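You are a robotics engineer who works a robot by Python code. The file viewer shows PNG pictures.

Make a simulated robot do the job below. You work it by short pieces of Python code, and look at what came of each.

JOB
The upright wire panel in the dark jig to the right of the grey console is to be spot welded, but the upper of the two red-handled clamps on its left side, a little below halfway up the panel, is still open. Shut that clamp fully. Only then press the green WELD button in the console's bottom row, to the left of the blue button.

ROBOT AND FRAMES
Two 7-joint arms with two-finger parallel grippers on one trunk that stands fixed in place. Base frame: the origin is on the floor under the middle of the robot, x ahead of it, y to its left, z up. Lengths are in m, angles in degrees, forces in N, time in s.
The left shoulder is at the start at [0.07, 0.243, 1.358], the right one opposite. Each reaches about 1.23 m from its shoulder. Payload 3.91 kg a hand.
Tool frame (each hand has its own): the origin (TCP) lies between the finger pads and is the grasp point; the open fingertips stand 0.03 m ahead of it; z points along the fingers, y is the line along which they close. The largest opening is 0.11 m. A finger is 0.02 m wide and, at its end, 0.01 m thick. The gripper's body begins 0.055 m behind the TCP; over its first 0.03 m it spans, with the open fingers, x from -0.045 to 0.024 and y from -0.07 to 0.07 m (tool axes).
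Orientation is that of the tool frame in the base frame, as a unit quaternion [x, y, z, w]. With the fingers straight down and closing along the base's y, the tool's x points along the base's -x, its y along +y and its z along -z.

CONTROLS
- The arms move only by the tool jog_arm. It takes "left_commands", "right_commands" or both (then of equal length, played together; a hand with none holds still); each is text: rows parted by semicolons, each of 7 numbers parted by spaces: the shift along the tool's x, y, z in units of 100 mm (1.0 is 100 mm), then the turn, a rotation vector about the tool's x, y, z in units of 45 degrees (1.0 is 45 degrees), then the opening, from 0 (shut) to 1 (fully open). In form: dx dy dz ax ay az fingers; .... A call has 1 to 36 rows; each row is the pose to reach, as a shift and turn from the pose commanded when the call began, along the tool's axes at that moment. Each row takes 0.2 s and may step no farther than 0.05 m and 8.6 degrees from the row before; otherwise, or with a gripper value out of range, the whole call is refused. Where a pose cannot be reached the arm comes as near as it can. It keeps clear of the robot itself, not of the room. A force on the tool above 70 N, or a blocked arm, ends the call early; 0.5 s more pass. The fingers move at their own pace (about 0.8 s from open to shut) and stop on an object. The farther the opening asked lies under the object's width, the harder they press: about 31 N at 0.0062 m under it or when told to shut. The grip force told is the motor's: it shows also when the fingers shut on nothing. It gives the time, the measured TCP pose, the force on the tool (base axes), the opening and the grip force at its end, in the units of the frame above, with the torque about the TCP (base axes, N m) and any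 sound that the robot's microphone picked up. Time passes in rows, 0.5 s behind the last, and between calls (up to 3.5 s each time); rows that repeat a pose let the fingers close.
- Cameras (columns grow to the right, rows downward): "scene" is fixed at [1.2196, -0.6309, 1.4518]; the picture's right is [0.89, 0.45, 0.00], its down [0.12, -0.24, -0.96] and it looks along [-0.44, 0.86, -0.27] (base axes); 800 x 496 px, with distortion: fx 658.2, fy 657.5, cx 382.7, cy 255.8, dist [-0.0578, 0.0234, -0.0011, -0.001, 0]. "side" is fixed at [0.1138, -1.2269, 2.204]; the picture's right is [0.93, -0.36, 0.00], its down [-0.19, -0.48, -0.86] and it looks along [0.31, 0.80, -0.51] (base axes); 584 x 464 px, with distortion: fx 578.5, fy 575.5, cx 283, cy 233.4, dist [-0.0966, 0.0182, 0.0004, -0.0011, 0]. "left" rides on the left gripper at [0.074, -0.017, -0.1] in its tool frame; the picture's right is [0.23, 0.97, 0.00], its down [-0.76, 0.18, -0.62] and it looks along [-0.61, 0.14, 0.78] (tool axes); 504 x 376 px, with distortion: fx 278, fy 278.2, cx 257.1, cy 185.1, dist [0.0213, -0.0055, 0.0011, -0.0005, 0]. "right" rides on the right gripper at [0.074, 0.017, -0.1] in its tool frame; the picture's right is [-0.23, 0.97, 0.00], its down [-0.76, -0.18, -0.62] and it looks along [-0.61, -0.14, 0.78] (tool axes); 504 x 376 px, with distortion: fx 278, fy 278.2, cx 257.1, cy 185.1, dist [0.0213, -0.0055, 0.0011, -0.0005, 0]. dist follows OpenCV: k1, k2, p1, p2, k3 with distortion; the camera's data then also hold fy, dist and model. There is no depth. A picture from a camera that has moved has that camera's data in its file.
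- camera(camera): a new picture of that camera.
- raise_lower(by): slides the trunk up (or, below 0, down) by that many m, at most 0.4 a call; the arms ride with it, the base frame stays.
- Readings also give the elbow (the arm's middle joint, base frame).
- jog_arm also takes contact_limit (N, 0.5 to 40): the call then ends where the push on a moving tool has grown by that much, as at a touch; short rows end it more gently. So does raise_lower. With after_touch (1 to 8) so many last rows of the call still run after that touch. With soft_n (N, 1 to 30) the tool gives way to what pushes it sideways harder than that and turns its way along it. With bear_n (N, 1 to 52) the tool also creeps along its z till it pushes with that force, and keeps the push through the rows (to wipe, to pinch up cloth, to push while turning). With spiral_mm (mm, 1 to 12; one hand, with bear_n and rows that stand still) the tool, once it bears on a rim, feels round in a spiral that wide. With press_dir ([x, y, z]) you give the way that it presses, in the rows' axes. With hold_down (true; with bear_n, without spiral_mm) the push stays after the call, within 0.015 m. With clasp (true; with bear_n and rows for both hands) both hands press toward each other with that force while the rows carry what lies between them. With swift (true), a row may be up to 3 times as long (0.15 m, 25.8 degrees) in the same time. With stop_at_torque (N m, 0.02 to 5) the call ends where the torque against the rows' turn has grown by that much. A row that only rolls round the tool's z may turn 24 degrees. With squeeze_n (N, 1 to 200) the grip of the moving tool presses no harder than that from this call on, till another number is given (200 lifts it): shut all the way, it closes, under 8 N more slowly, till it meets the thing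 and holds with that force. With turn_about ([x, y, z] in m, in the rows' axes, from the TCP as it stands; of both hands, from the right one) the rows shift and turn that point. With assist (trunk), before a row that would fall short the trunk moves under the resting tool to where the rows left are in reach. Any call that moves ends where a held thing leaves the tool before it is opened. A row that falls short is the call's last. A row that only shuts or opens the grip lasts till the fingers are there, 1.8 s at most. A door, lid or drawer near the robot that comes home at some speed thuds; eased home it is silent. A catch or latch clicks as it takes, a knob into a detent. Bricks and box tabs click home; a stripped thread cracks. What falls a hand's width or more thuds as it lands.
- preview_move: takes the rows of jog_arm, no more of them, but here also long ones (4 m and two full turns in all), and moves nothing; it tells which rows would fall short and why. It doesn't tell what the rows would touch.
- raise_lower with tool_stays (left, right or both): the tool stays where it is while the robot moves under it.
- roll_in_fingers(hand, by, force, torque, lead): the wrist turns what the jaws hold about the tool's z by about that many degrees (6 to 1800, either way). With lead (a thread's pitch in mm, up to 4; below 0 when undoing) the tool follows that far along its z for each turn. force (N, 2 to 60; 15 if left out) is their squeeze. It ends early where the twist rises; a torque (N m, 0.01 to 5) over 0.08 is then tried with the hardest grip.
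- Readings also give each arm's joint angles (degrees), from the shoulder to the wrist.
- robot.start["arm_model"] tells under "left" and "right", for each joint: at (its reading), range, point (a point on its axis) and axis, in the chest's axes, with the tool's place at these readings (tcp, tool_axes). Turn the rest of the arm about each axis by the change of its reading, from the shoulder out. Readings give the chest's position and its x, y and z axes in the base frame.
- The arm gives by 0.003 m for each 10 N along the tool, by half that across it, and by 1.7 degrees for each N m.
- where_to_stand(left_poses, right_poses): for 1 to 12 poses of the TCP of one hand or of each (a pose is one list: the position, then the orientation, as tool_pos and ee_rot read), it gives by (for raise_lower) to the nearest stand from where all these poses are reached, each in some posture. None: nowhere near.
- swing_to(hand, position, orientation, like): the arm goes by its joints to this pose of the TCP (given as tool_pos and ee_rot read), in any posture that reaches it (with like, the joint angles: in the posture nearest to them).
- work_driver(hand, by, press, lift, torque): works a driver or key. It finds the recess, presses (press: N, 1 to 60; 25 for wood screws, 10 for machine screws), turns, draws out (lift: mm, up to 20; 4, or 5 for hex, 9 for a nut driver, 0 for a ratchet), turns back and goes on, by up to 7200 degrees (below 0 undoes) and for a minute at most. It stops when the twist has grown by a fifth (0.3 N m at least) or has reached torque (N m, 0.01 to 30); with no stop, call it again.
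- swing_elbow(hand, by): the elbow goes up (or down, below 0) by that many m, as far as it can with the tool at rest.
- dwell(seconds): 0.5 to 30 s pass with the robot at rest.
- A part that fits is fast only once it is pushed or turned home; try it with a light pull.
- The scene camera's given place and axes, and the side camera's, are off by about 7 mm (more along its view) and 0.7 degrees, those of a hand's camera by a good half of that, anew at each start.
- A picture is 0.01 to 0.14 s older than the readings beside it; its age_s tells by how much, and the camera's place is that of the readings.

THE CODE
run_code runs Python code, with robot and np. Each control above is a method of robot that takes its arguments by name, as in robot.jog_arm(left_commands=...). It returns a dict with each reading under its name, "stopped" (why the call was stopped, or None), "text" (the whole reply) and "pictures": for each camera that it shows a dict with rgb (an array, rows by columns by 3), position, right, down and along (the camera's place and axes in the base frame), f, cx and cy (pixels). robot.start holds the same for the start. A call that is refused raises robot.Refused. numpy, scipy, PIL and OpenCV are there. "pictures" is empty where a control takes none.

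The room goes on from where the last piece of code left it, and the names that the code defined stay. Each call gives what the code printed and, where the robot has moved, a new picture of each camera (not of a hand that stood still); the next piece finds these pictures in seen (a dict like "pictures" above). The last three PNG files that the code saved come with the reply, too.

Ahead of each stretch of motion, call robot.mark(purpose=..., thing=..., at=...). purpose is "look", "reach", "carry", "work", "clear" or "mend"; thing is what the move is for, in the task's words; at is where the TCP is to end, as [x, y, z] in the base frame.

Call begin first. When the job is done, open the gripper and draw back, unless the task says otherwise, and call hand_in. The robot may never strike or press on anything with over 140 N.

Request:
begin()

```text
The code runs in /workdir/runs/start0.
t: 0.0
left_tool_pos: [0.8576, 0.5282, 1.3037]
left_ee_rot: [-0.001, 1.0, 0.0, 0.0]
left_wrist_force: [0.3, 0.7, -0.5]
left_wrist_torque: [0.01, 0.01, -0.03]
left_width: 0.1097
left_gripper_force: 0.1
left_joint angles: [94.9, -18.5, 81.4, 81.6, 87.3, 100.5, 116.3]
left_elbow: [0.5914, 0.105, 1.4102]
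right_tool_pos: [0.5425, -0.0403, 1.443]
right_ee_rot: [0.0, 1.0, 0.0, 0.0]
right_wrist_force: [0.3, 0.2, -0.6]
right_wrist_torque: [0.03, 0.01, -0.03]
right_width: 0.1102
right_gripper_force: 0.1
right_joint angles: [121.6, 36.5, -89.8, 121.8, -58.9, 92.6, -94.0]
right_elbow: [0.4597, -0.5358, 1.5979]
trunk travel left (down, up): [-0.803, 0.137]
chest position: [0.0139, -0.001, 1.3579]
chest axes: [[0.9999, 0.0004, -0.0105], [-0.0004, 1.0, 0.0008], [0.0105, -0.0008, 0.9999]]
at 0 s; pictures: scene, right, left, side
```

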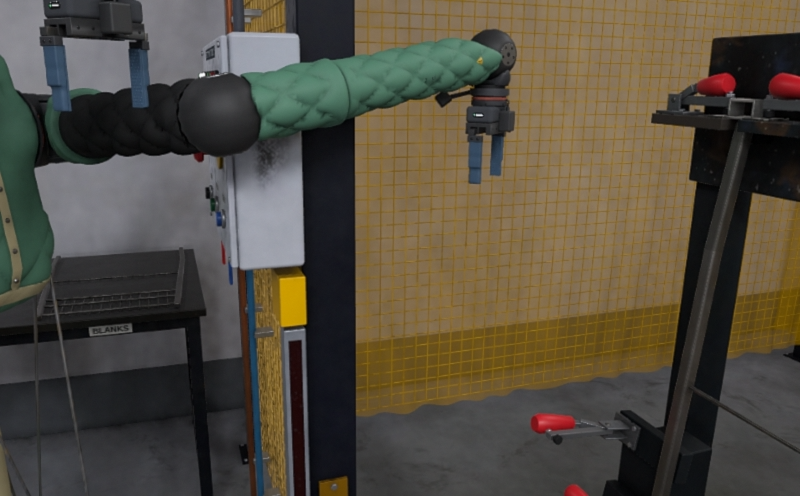

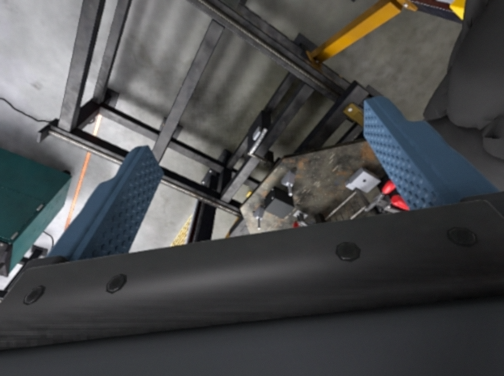

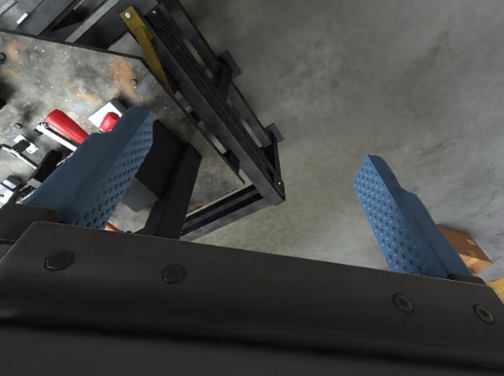

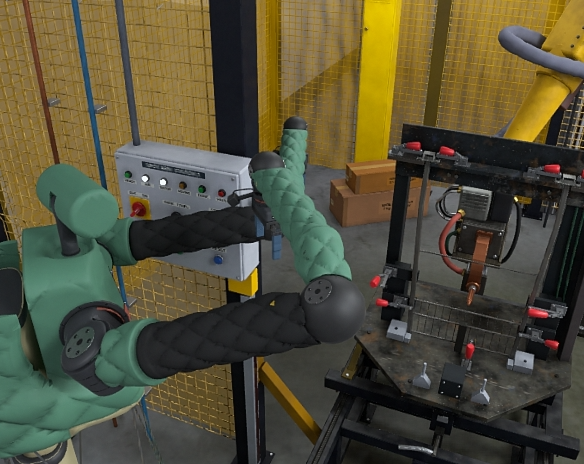

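```python
from PIL import Image
import cv2, json
print(robot.start.keys())
P=robot.start['pictures']
for k,v in P.items():
    print(k,{a:(b if a!='rgb' else b.shape) for a,b in v.items()})
print(robot.start['arm_model'])
def crop(img,box,s,name):
    im=Image.fromarray(img).crop(box); im=im.resize((im.width*s,im.height*s),Image.LANCZOS); im.save(name)
crop(P['scene']['rgb'],(500,370,740,496),5,'a.png')
crop(P['side']['rgb'],(340,230,584,430),5,'b.png')
crop(P['side']['rgb'],(100,130,290,300),5,'c.png')
```

```text
dict_keys(['stopped', 'text', 't', 'left_tool_pos', 'left_ee_rot', 'left_wrist_force', 'left_wrist_torque', 'left_width', 'left_gripper_force', 'left_joint angles', 'left_elbow', 'right_tool_pos', 'right_ee_rot', 'right_wrist_force', 'right_wrist_torque', 'right_width', 'right_gripper_force', 'right_joint angles', 'right_elbow', 'trunk travel left (down, up)', 'chest position', 'chest axes', 'pictures', 'arm_model'])
scene {'position': array([ 1.2196, -0.6309,  1.4518]), 'right': array([0.8916, 0.4529, 0.    ]), 'down': array([ 0.1225, -0.2411, -0.9628]), 'along': array([-0.4361,  0.8583, -0.2704]), 'f': 658.2, 'cx': 382.7, 'cy': 255.8, 'fy': 657.5, 'dist': array([-0.0578,  0.0234, -0.0011, -0.001 ,  0.    ]), 'model': 'radial', 'age_s': 0.063, 'rgb': (496, 800, 3)}
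right {'position': array([ 0.4698, -0.0246,  1.5438]), 'right': array([2.269e-01, 9.739e-01, 1.000e-04]), 'down': array([ 0.7619, -0.1775,  0.623 ]), 'along': array([ 0.6067, -0.1414, -0.7823]), 'f': 278.0, 'cx': 257.1, 'cy': 185.1, 'fy': 278.2, 'dist': array([ 0.0213, -0.0055,  0.0011, -0.0005,  0.    ]), 'model': 'radial', 'age_s': 0.027, 'rgb': (376, 504, 3)}
left {'position': array([0.785 , 0.5088, 1.4064]), 'right': array([-2.274e-01,  9.738e-01, -6.000e-04]), 'down': array([0.7611, 0.1782, 0.6236]), 'along': array([ 0.6075,  0.1413, -0.7817]), 'f': 278.0, 'cx': 257.1, 'cy': 185.1, 'fy': 278.2, 'dist': array([ 0.0213, -0.0055,  0.0011, -0.0005,  0.    ]), 'model': 'radial', 'age_s': 0.029, 'rgb': (376, 504, 3)}
side {'position': array([ 0.1138, -1.2269,  2.204 ]), 'right': array([ 0.9315, -0.3637,  0.    ]), 'down': array([-0.1873, -0.4796, -0.8572]), 'along': array([ 0.3118,  0.7985, -0.5149]), 'f': 578.5, 'cx': 283.0, 'cy': 233.4, 'fy': 575.5, 'dist': array([-0.0966,  0.0182,  0.0004, -0.0011,  0.    ]), 'model': 'radial', 'age_s': 0.094, 'rgb': (464, 584, 3)}
{'left': {'at': [94.91, -18.49, 81.36, 81.58, 87.34, 100.51, 116.3], 'range': [[-66.0, 170.0], [-23.0, 147.0], [-147.0, 147.0], [2.0, 144.0], [-164.0, 164.0], [-115.0, 115.0], [-172.0, 172.0]], 'point': [[0.0557, 0.1569, 0.0012], [0.0557, 0.2436, 0.0012], [0.2088, 0.1921, 0.016], [0.5772, 0.1069, 0.0573], [0.6794, 0.2309, 0.0901], [0.8263, 0.53, 0.1547], [0.8274, 0.53, 0.0998]], 'axis': [[0.0, -1.0, 0.0008], [-0.0961, 0.0008, 0.9954], [-0.944, 0.3171, -0.0914], [-0.1425, -0.1418, 0.9796], [-0.4327, -0.8812, -0.1905], [-0.8958, 0.444, -0.0188], [-0.0205, 0.001, 0.9998]], 'slides': [False, False, False, False, False, False, False], 'tcp': [0.8302, 0.5298, -0.0352], 'tool_axes': [[-0.9998, 0.001, -0.0205], [0.001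, 1.0, -0.001], [0.0205, -0.001, -0.9998]]}, 'right': {'at': [121.58, 36.53, -89.77, 121.78, -58.94, 92.65, -93.98], 'range': [[-66.0, 170.0], [-23.0, 147.0], [-147.0, 147.0], [2.0, 144.0], [-164.0, 164.0], [-115.0, 115.0], [-172.0, 172.0]], 'point': [[0.0557, -0.1548, 0.0015], [0.0557, -0.2414, 0.0016], [0.166, -0.3379, 0.0711], [0.4421, -0.5333, 0.2452], [0.4843, -0.3772, 0.2723], [0.5075, -0.0389, 0.288], [0.5086, -0.0389, 0.233]], 'axis': [[0.0, -1.0, 0.0008], [0.5326, -0.0007, -0.8463], [0.6801, -0.5949, 0.4285], [-0.5346, -0.0025, 0.8451], [0.0683, 0.9966, 0.0462], [-0.9974, 0.0693, -0.0203], [0.0203, -0.0014, -0.9998]], 'slides': [False, False, False, False, False, False, False], 'tcp': [0.5113, -0.0391, 0.098], 'tool_axes': [[-0.9998, -0.0002, -0.0203], [-0.0001, 1.0, -0.0014], [0.0203, -0.0014, -0.9998]]}}
at 0 s; pictures: a.png, b.png, c.png
```

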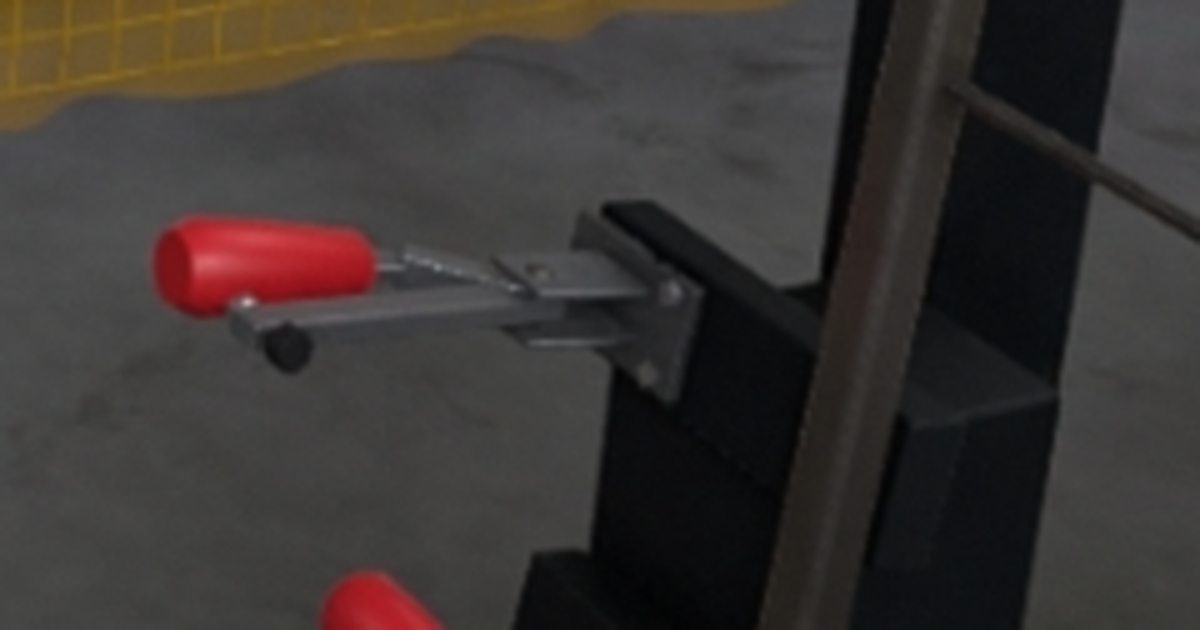

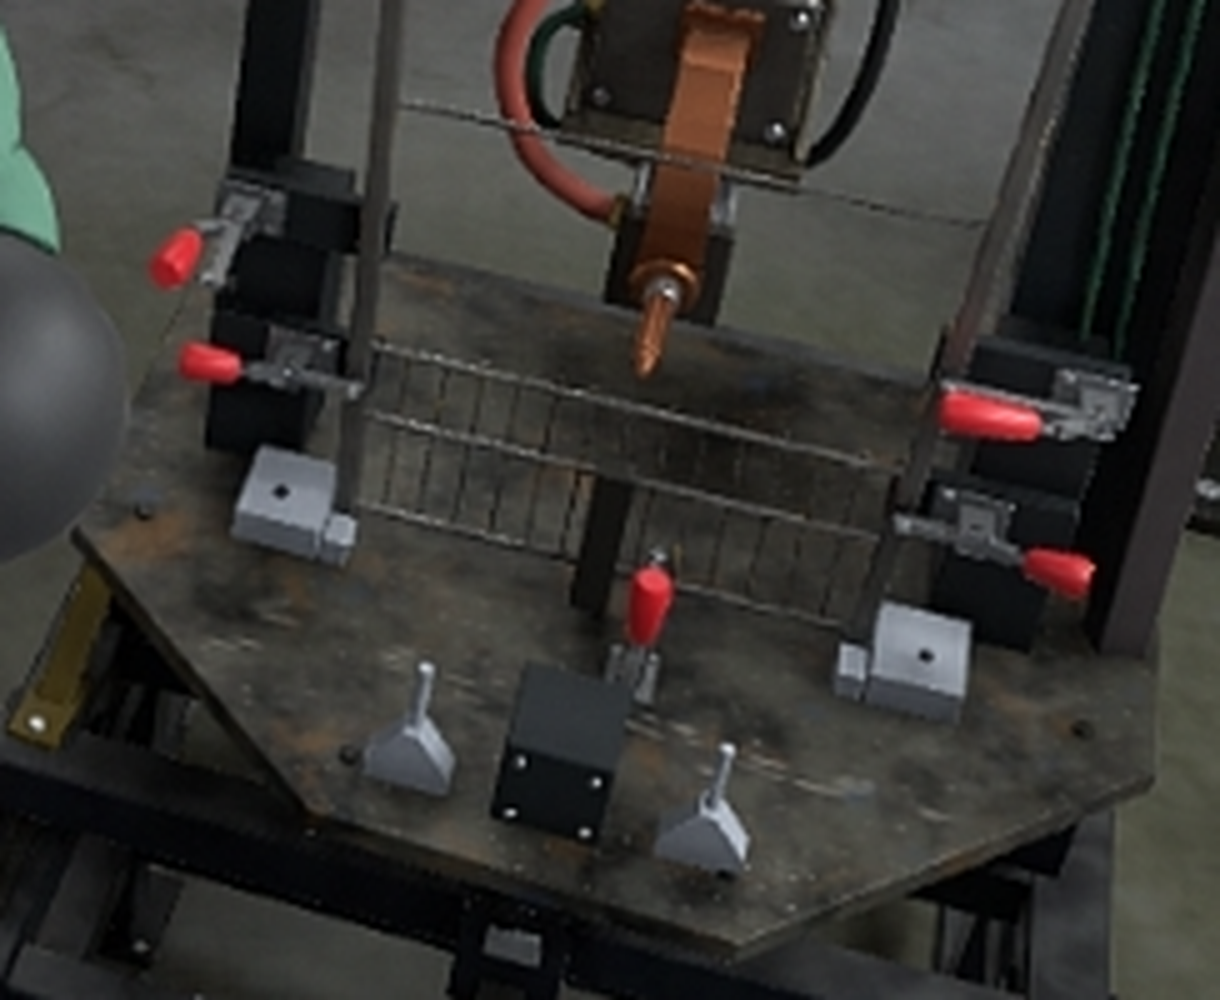

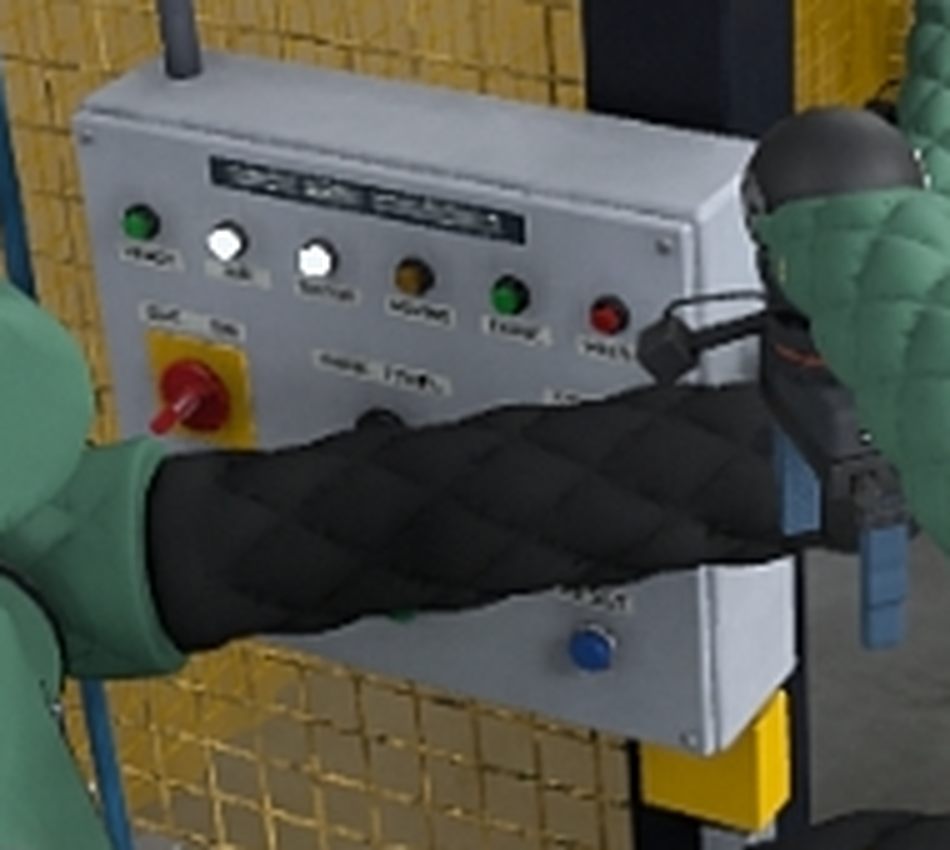

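```python
from scipy.spatial.transform import Rotation as R
def ray(c,u,v):
    K=np.array([[c['f'],0,c['cx']],[0,c['fy'],c['cy']],[0,0,1.]])
    p=cv2.undistortPoints(np.array([[[u,v]]],float),K,np.array(c['dist'],float))[0,0]
    d=p[0]*np.array(c['right'])+p[1]*np.array(c['down'])+np.array(c['along'])
    return np.array(c['position']),d/np.linalg.norm(d)
def proj(c,X):
    X=np.atleast_2d(X)-np.array(c['position'])
    pc=np.stack([X@np.array(c['right']),X@np.array(c['down']),X@np.array(c['along'])],1)
    K=np.array([[c['f'],0,c['cx']],[0,c['fy'],c['cy']],[0,0,1.]])
    return cv2.projectPoints(pc,np.zeros(3),np.zeros(3),K,np.array(c['dist'],float))[0][:,0]
def tri(*obs):
    A=np.zeros((3,3));b=np.zeros(3);rs=[]
    for c,u,v in obs:
        o,d=ray(c,u,v);M=np.eye(3)-np.outer(d,d);A+=M;b+=M@o;rs.append((o,M))
    X=np.linalg.solve(A,b)
    return X.round(4),[round(float(np.linalg.norm(M@(X-o))),4) for o,M in rs]
S,D=P['scene'],P['side']
def a(u,v): return (S,500+u/5-0.4,370+v/5-0.4)
def b(u,v): return (D,340+u/5-0.4,230+v/5-0.4)
print('handle end',tri(a(172,268),b(165,272)))
print('handle base',tri(a(372,263),b(192,240)))
print('pad',tri(a(288,348),b(215,282)))
print('lower handle end',tri(a(345,608),b(185,360)))
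print('plate',tri(a(640,300),b(255,208)))
print('wire left',tri(a(955,92),b(402,105)))
print('top handle L end',tri((S,730,82),(D,420,146)))
print('blue',tri((S,219,218),(D,100+590/5,130+650/5)))
print('green',tri((S,211,205),(D,100+402/5,130+605/5)))
print('console br',tri((S,239,268),(D,100+712/5,130+752/5)))
print('console tr',tri((S,229,36),(D,100+700/5,130+222/5)))
crop(S['rgb'],(170,20,330,300),4,'a.png')
crop(D['rgb'],(360,255,430,330),14,'b.png')
crop(D['rgb'],(380,115,584,230),6,'c.png')
```

```text
handle end (array([1.0324, 0.2328, 0.9635]), [0.0068, 0.0068])
handle base (array([1.0814, 0.2783, 0.9518]), [0.0047, 0.0047])
pad (array([1.0694, 0.2226, 0.9519]), [0.0064, 0.0064])
lower handle end (array([1.0847, 0.2739, 0.8377]), [0.0072, 0.0072])
plate (array([1.1557, 0.3109, 0.941 ]), [0.0047, 0.0047])
wire left (array([1.232 , 0.2501, 1.0542]), [0.0042, 0.0042])
top handle L end (array([1.2288, 0.3286, 1.4431]), [0.001, 0.001])
blue (array([0.467 , 0.2305, 1.2112]), [0.0034, 0.0034])
green (array([0.3693, 0.3229, 1.2101]), [0.0048, 0.0048])
console br (array([0.5325, 0.1965, 1.1391]), [0.0034, 0.0034])
console tr (array([0.5388, 0.1963, 1.5072]), [0.0023, 0.0023])
at 0 s; pictures: a.png, b.png, c.png
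```

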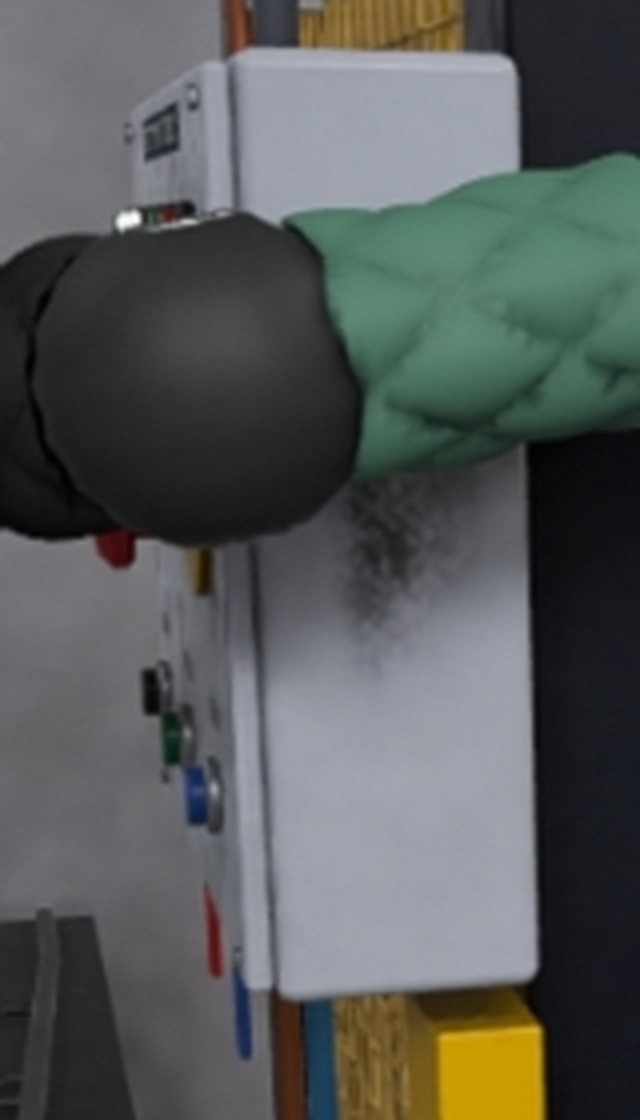

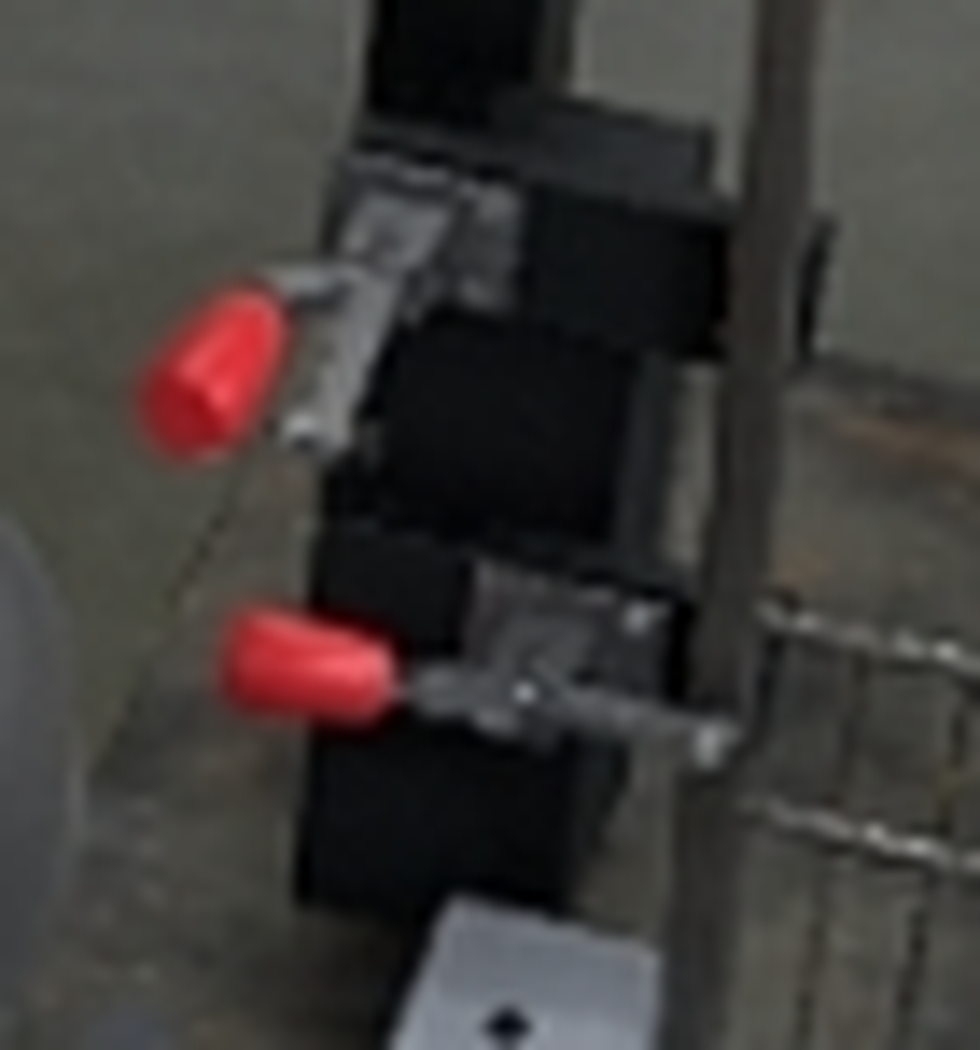

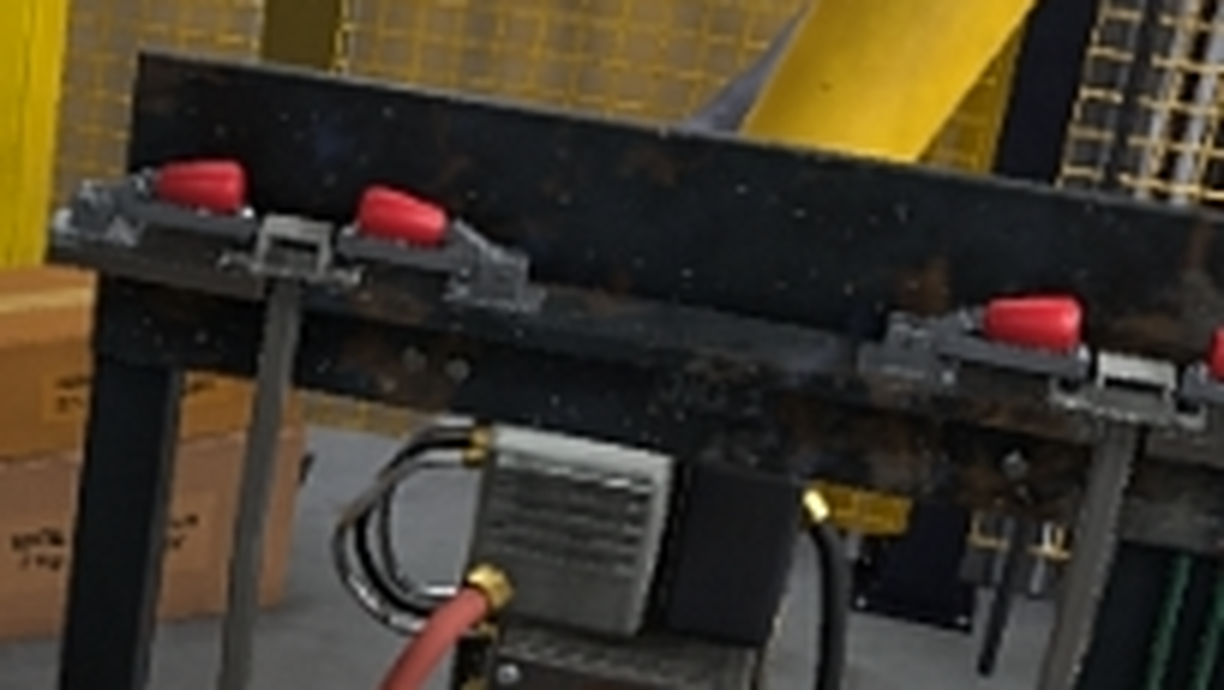

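```python
def onplane(obs,p0,n):
    o,d=ray(*obs);t=np.dot(np.array(p0)-o,n)/np.dot(d,n);return (o+t*d).round(4)
Z=np.array([0,0,1.])
wl=onplane(b(402,105),[0,0,1.054],Z);wr=onplane(b(985,222),[0,0,1.054],Z);print(wl,wr,np.degrees(np.arctan2(*(wr-wl)[1::-1])),np.linalg.norm(wr-wl))
wl2=onplane(a(955,92),[0,0,1.054],Z);wr2=onplane((S,799,453),[0,0,1.054],Z);print(wl2,wr2,np.degrees(np.arctan2(*(wr2-wl2)[1::-1])))
print('top of post',tri((S,741,133),(D,380+283/6,115+290/6)))
print('low rail',onplane(b(372,345),[0,0,.86],Z),onplane(b(900,470),[0,0,.86],Z))
for n,p in dict(rh_end=(945,410),rh_base=(1038,422),rplate=(1095,405),lh_end=(165,272),lh_base=(192,240),lplate=(255,208)).items():
    print(n,onplane(b(*p),[0,0,.955],Z))
crop(D['rgb'],(515,290,584,360),14,'b.png')
crop(S['rgb'],(640,50,800,150),7,'c.png')
crop(S['rgb'],(520,400,660,470),9,'a.png')
```

```text
[1.2372 0.2565 1.054 ] [ 1.5405 -0.0276  1.054 ] -43.127872927836755 0.4155763467763775
[1.2304 0.2411 1.054 ] [1.3464 0.1251 1.054 ] -44.99999999999998
top of post (array([1.2494, 0.3039, 1.383 ]), [0.0026, 0.0026])
low rail [1.2169 0.2229 0.86  ] [ 1.4965 -0.0514  0.86  ]
rh_end [ 1.473  -0.0948  0.955 ]
rh_base [ 1.5253 -0.1307  0.955 ]
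rplate [ 1.5772 -0.1316  0.955 ]
lh_end [1.0446 0.253  0.955 ]
lh_base [1.0832 0.2815 0.955 ]
lplate [1.1487 0.3008 0.955 ]
at 0 s; pictures: b.png, c.png, a.png
```

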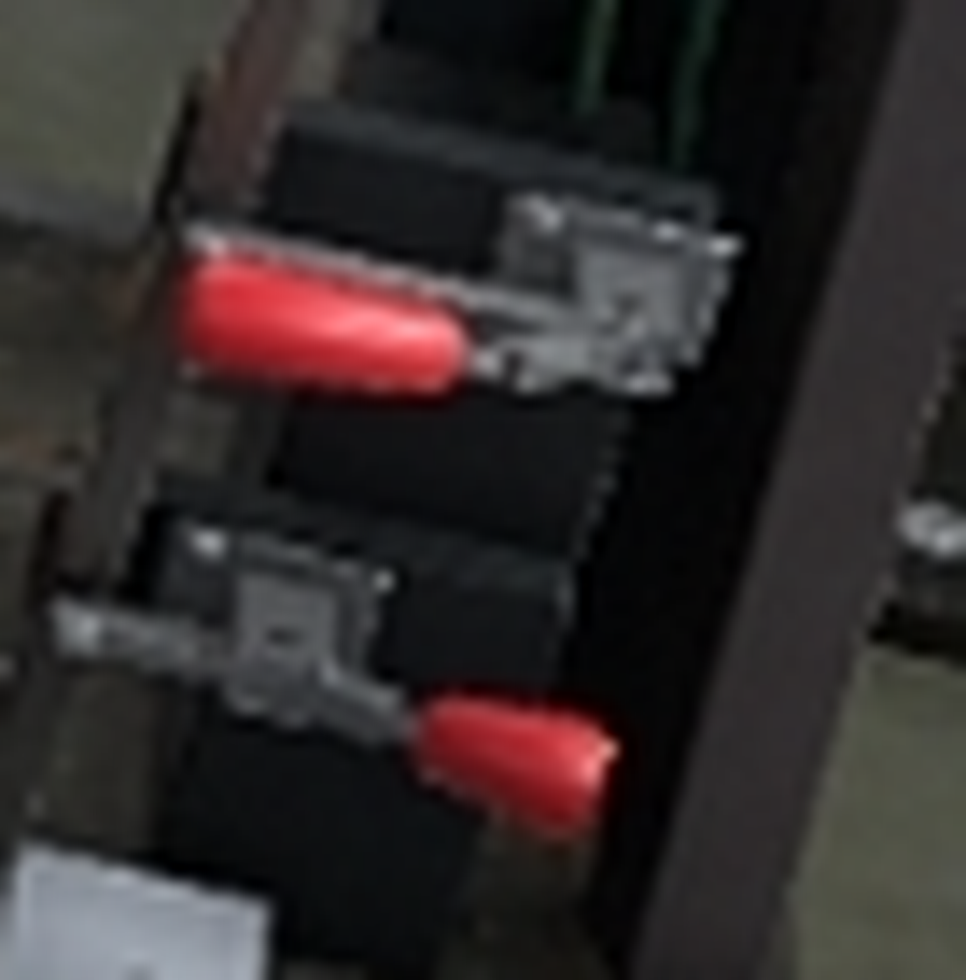

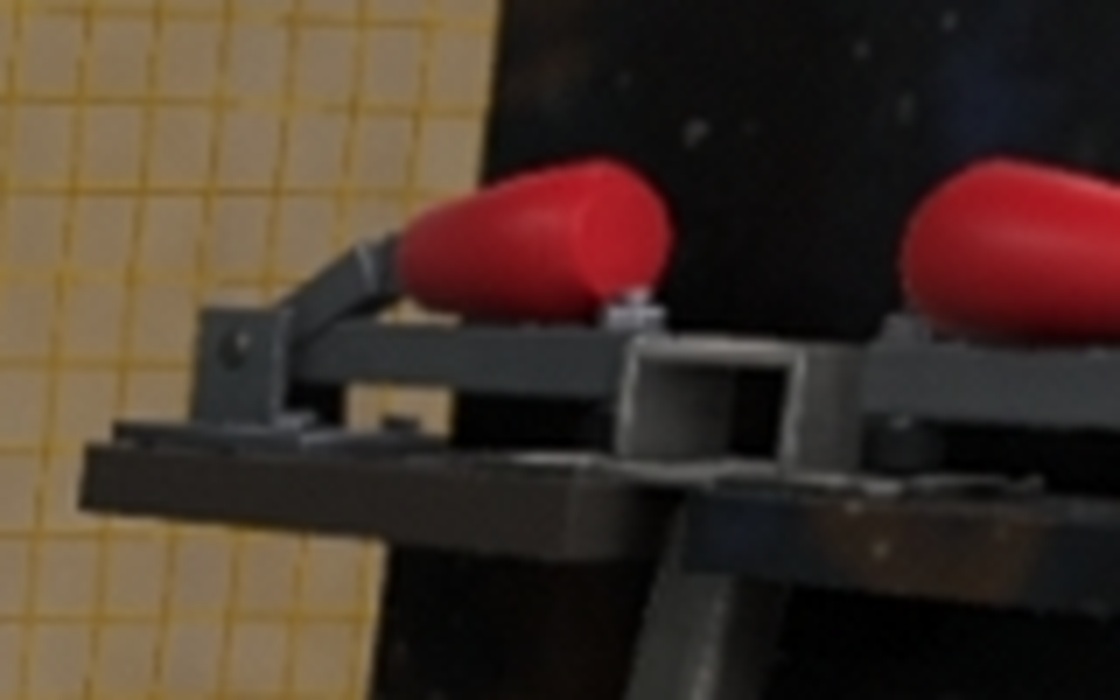

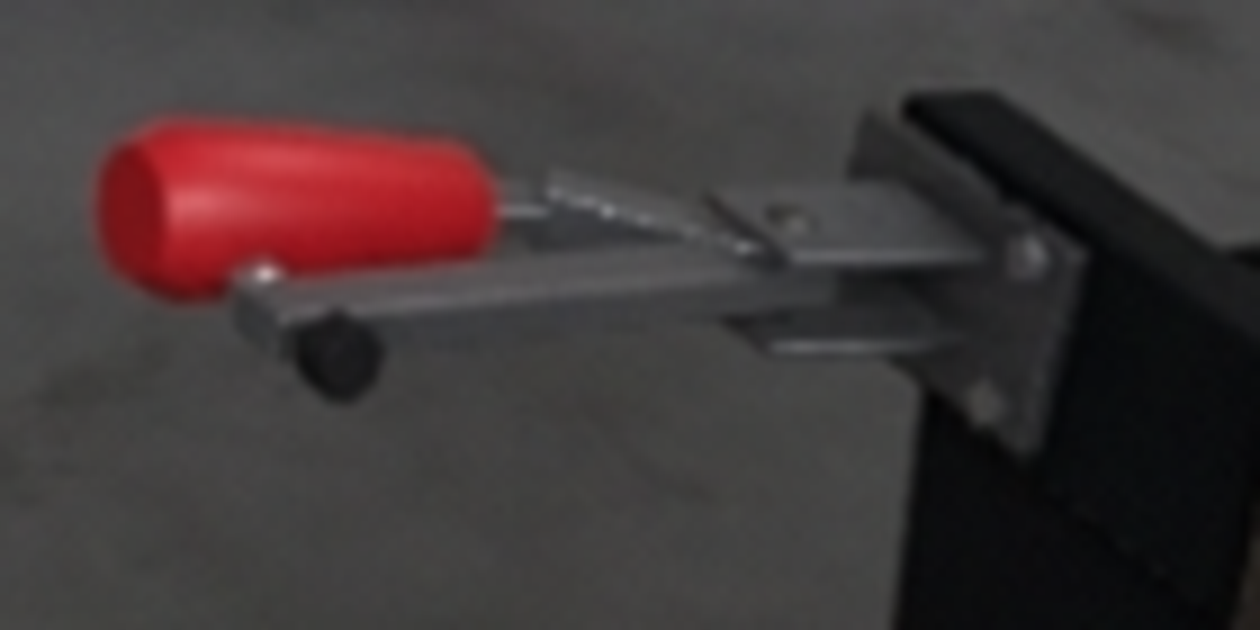

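```python
crop(P['left']['rgb'],(0,60,200,240),6,'d.png')
crop(P['right']['rgb'],(290,130,450,240),7,'e.png')
for k in ['left','right']:
    print(k,proj(P[k],[[1.0324,0.2328,0.9635],[1.0814,0.2783,0.9518],[1.0694,0.2226,0.9519],[1.1557,0.3109,0.941],[1.0847,0.2739,0.8377]]).round(1))
```

```text
left [[ 57.6 101. ]
 [ 94.7 130.1]
 [ 59.4 117.3]
 [119.2 163.6]
 [117.3 105.8]]
right [[396.3 193.1]
 [410.3 200.5]
 [389.9 200.8]
 [417.6 214.4]
 [393.  177.5]]
at 0 s; pictures: d.png, e.png
```

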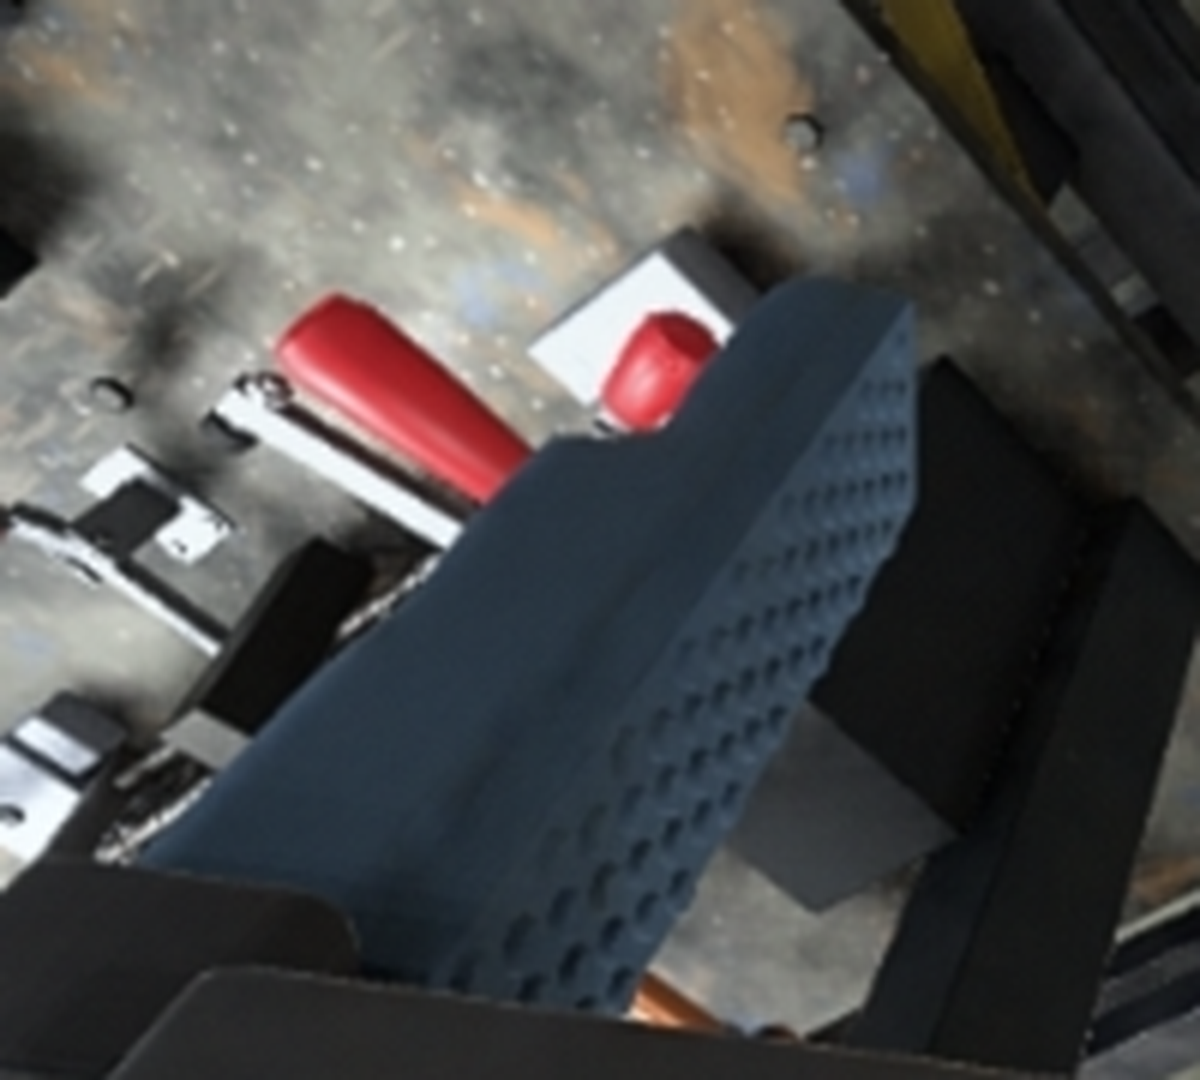

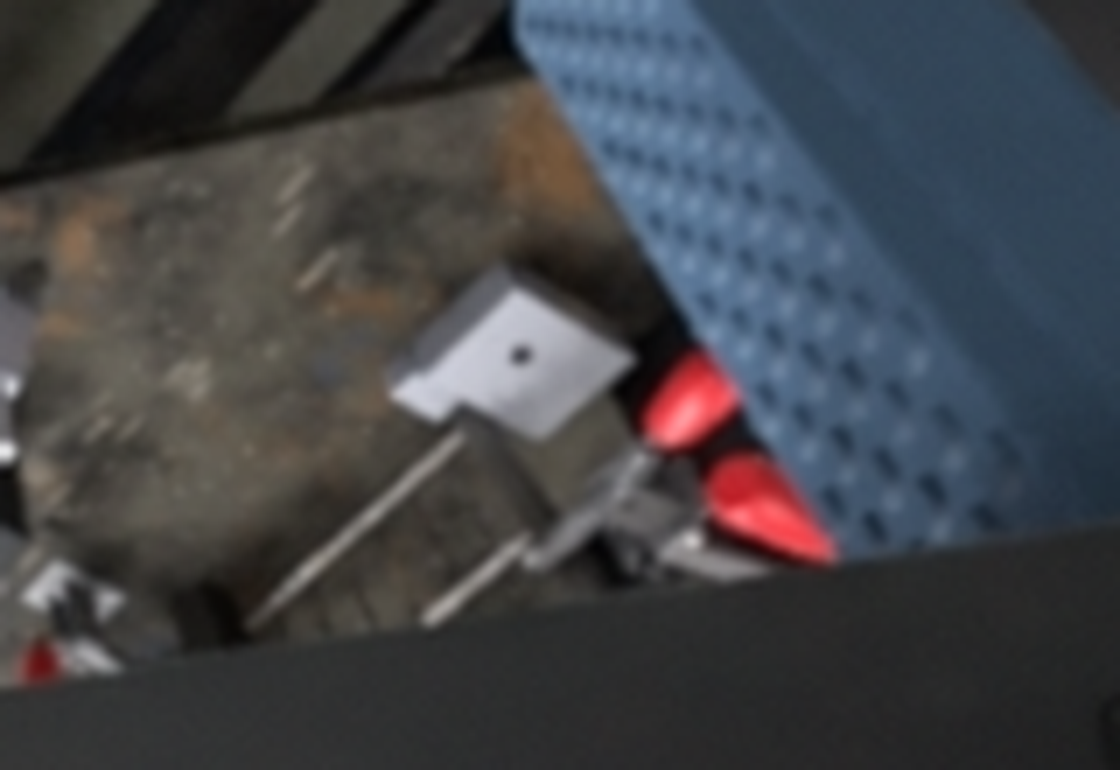

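```python
Lc,Rc=P['left'],P['right']
U=np.array([1,-1,0])/2**.5; W=np.array([1,1,0])/2**.5
def uwz(X): X=np.array(X); return np.array([X@U,X@W,X[...,2]]).T.round(4)
def cr(c,x0,y0,s): return lambda u,v:(c,x0+(u+.5)/s-.5,y0+(v+.5)/s-.5)
s9=cr(S,520,400,9); d14=cr(D,360,255,14); l6=cr(Lc,0,60,6); r7=cr(Rc,290,130,7); s4=cr(S,170,20,4); d5=cr(D,100,130,5)
def T(n,*o):
    X,e=tri(*o);print(n,X,'uwz',uwz(X),e);return X
T('hend',s9(130,210),d14(188,418),l6(305,322),r7(738,478))
T('hend LR',l6(305,322),r7(738,478))
T('hend SL',s9(130,210),l6(305,322))
T('hbase',s9(485,200),d14(262,305))
T('pivot top',s9(790,217),d14(385,240))
T('nut',s9(262,272),d14(300,432),l6(268,388),r7(690,540))
T('pad',s9(342,360),l6(222,432))
T('lower end',a(345,608),d14(228,660),l6(680,335))
T('console rear br',s4(538,972),d5(795,665))
T('console br',s4(262,985),d5(712,752))
T('console tr',s4(226,62),d5(700,222))
T('console tl',s4(133,108),d5(78,112))
T('yellow front-top',(S,279,277),d5(762,762))
T('yellow front-bot',(S,281,328),d5(755,830))
T('yellow rear-bot',(S,306,325),d5(788,795))
for px in [299,303,355]:
    o,d=ray(S,px,200)
    for uu in [0.2,0.24,0.28]:
        t=(uu-o@U)/(d@U);print(px,uu,uwz(o+t*d))
crop(D['rgb'],(190,0,300,464),3,'a.png')
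crop(S['rgb'],(190,230,380,496),4,'b.png')
r=robot.preview_move(left_commands="0 -0.3 0 0 0 0 1; 0 -0.6 0 0 0 0 1")
print(r)
```

```text
hend [1.0383 0.2256 0.9719] uwz [0.5747 0.8937 0.9719] [0.0114, 0.0078, 0.0123, 0.0022]
hend LR [1.0466 0.2265 0.9731] uwz [0.5799 0.9002 0.9731] [0.0048, 0.0048]
hend SL [1.0429 0.2192 0.9696] uwz [0.5824 0.8924 0.9696] [0.0105, 0.0105]
hbase [1.0814 0.2775 0.9553] uwz [0.5684 0.9609 0.9553] [0.0071, 0.0071]
pivot top [1.1281 0.2933 0.955 ] uwz [0.5903 1.0051 0.955 ] [0.0065, 0.0065]
nut [1.0629 0.21   0.9734] uwz [0.6031 0.9001 0.9734] [0.01, 0.0081, 0.0107, 0.0048]
pad [1.0835 0.1897 0.9699] uwz [0.632  0.9003 0.9699] [0.0108, 0.0108]
lower end [1.0889 0.2691 0.8452] uwz [0.5797 0.9603 0.8452] [0.0115, 0.0101, 0.0144]
console rear br [0.6125 0.2716 1.1398] uwz [0.2411 0.6252 1.1398] [0.0037, 0.0037]
console br [0.5296 0.191  1.1444] uwz [0.2394 0.5095 1.1444] [0.0039, 0.0039]
console tr [0.5365 0.1933 1.5092] uwz [0.2427 0.516  1.5092] [0.0032, 0.0032]
console tl [0.2281 0.4878 1.5083] uwz [-0.1836  0.5062  1.5083] [0.0044, 0.0044]
yellow front-top [0.5775 0.2355 1.1086] uwz [0.2418 0.5749 1.1086] [0.0078, 0.0078]
yellow front-bot [0.5747 0.2516 1.0236] uwz [0.2285 0.5843 1.0236] [0.0073, 0.0073]
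yellow rear-bot [0.608  0.2802 1.0247] uwz [0.2318 0.6281 1.0247] [0.0069, 0.0069]
299 0.2 [0.2    0.6259 1.2377]
299 0.24 [0.24   0.6183 1.2454]
299 0.28 [0.28   0.6108 1.2531]
303 0.2 [0.2    0.6329 1.2373]
303 0.24 [0.24   0.6251 1.245 ]
303 0.28 [0.28   0.6173 1.2527]
355 0.2 [0.2    0.7262 1.2317]
355 0.24 [0.24   0.715  1.2396]
355 0.28 [0.28   0.7038 1.2476]
{'stopped': None, 'text': 'every row is in reach', 'every row is in reach': '', 'pictures': {}}
at 0 s; pictures: scene, side, a.png, b.png
```

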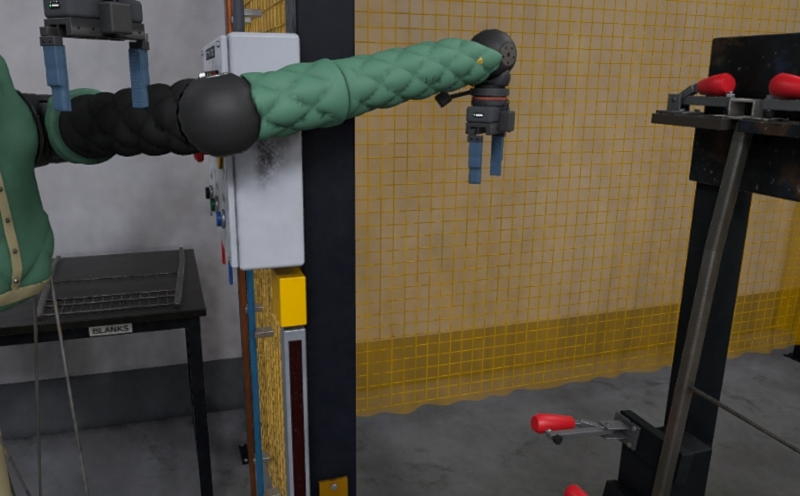

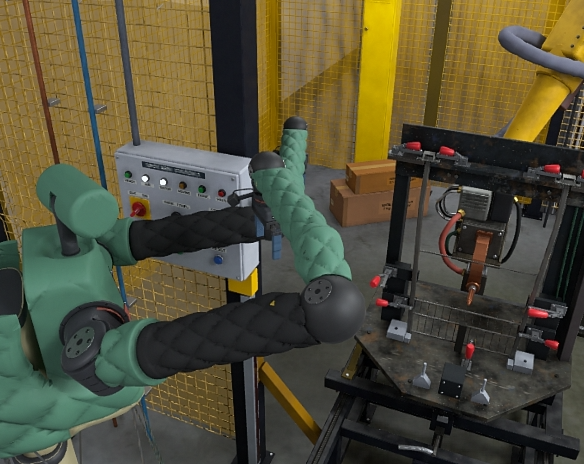

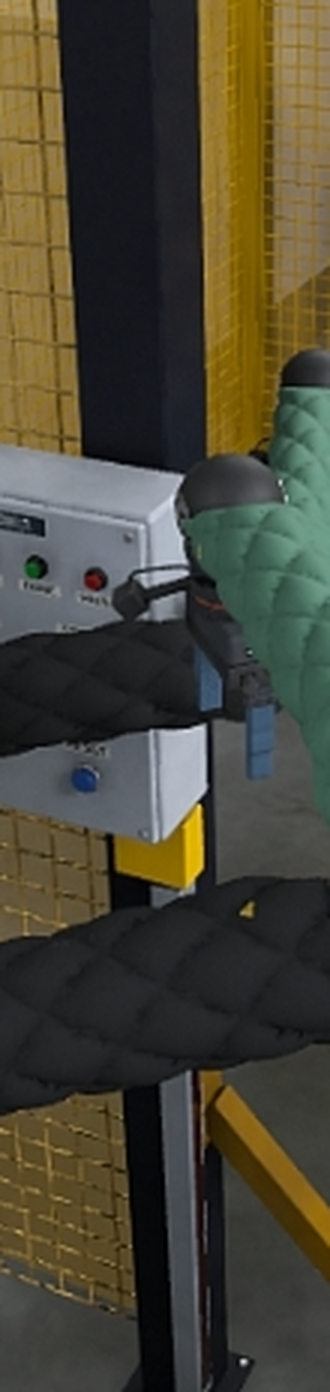

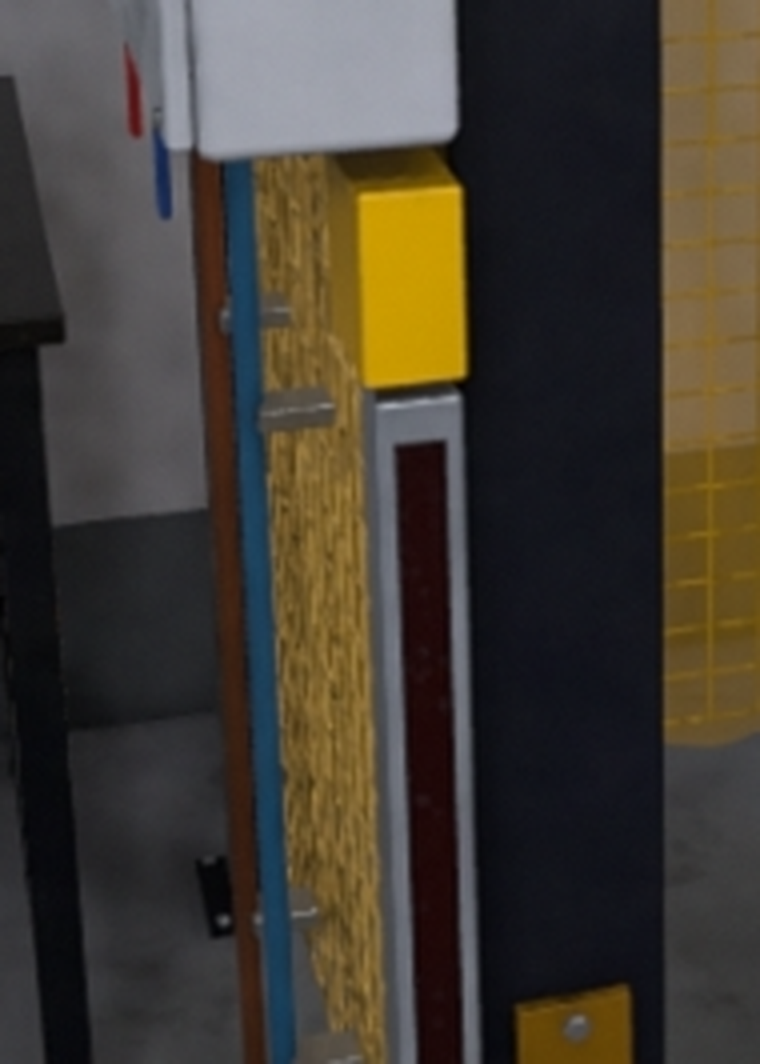

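```python
def pose(r,h): return np.array(r[h+'_tool_pos']),R.from_quat(r[h+'_ee_rot'])
def draw(c,pts,box,s,name,img=None):
    im=Image.fromarray(c['rgb'] if img is None else img).crop(box); im=np.array(im.resize((im.width*s,im.height*s),Image.LANCZOS))
    for p in proj(c,pts):
        cv2.circle(im,(int((p[0]-box[0]+.5)*s),int((p[1]-box[1]+.5)*s)),3,(255,255,0),-1)
    Image.fromarray(im).save(name); return im
def tips(r,h):
    p,q=pose(r,h);w=r[h+'_width']/2
    return p+q.apply([[x,s*(w+y),0.03] for s in(-1,1) for x in(-.01,.01) for y in (0,.01)])
st=robot.start
i1=draw(S,tips(st,'left'),(450,120,530,200),8,'t.png')
i2=draw(S,tips(st,'right'),(30,40,160,120),8,'t.png')
Image.fromarray(np.hstack([i1,i2])).save('a.png')
draw(D,tips(st,'right'),(240,200,300,275),10,'b.png')
def ori(head,pitch):
    # fingers along heading/pitch(down +), camera underneath
    return R.from_euler('z',head,degrees=True)*R.from_euler('y',-(90-pitch),degrees=True)*R.from_quat([0,1,0,0])
print(ori(0,0).as_matrix().round(2))
def xyz(u,w,z): return u*U+w*W+z*Z
poses=[]
for (u,w,z,h) in [(0.54,0.91,0.97,20),(0.69,0.98,0.95,40)]:
    q=ori(h,12);p=xyz(u,w,z)-q.apply([0,0,.03]);poses.append(list(p)+list(q.as_quat()))
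print(np.round(poses,3))
print(robot.where_to_stand(right_poses=poses)['text'])
q=ori(65,0);p=xyz(0.033,0.49,1.21)-q.apply([0,0,.03])
print(robot.where_to_stand(right_poses=[list(p)+list(q.as_quat())])['text'])
```

```text
[[-0.  0.  1.]
 [ 0.  1.  0.]
 [-1.  0. -0.]]
[[ 0.998  0.252  0.976 -0.135  0.765  0.109  0.62 ]
 [ 1.158  0.186  0.956 -0.266  0.73   0.215  0.591]]
by: None
by: 0.0
at 0 s; pictures: scene, side, t.png, a.png, b.png
```

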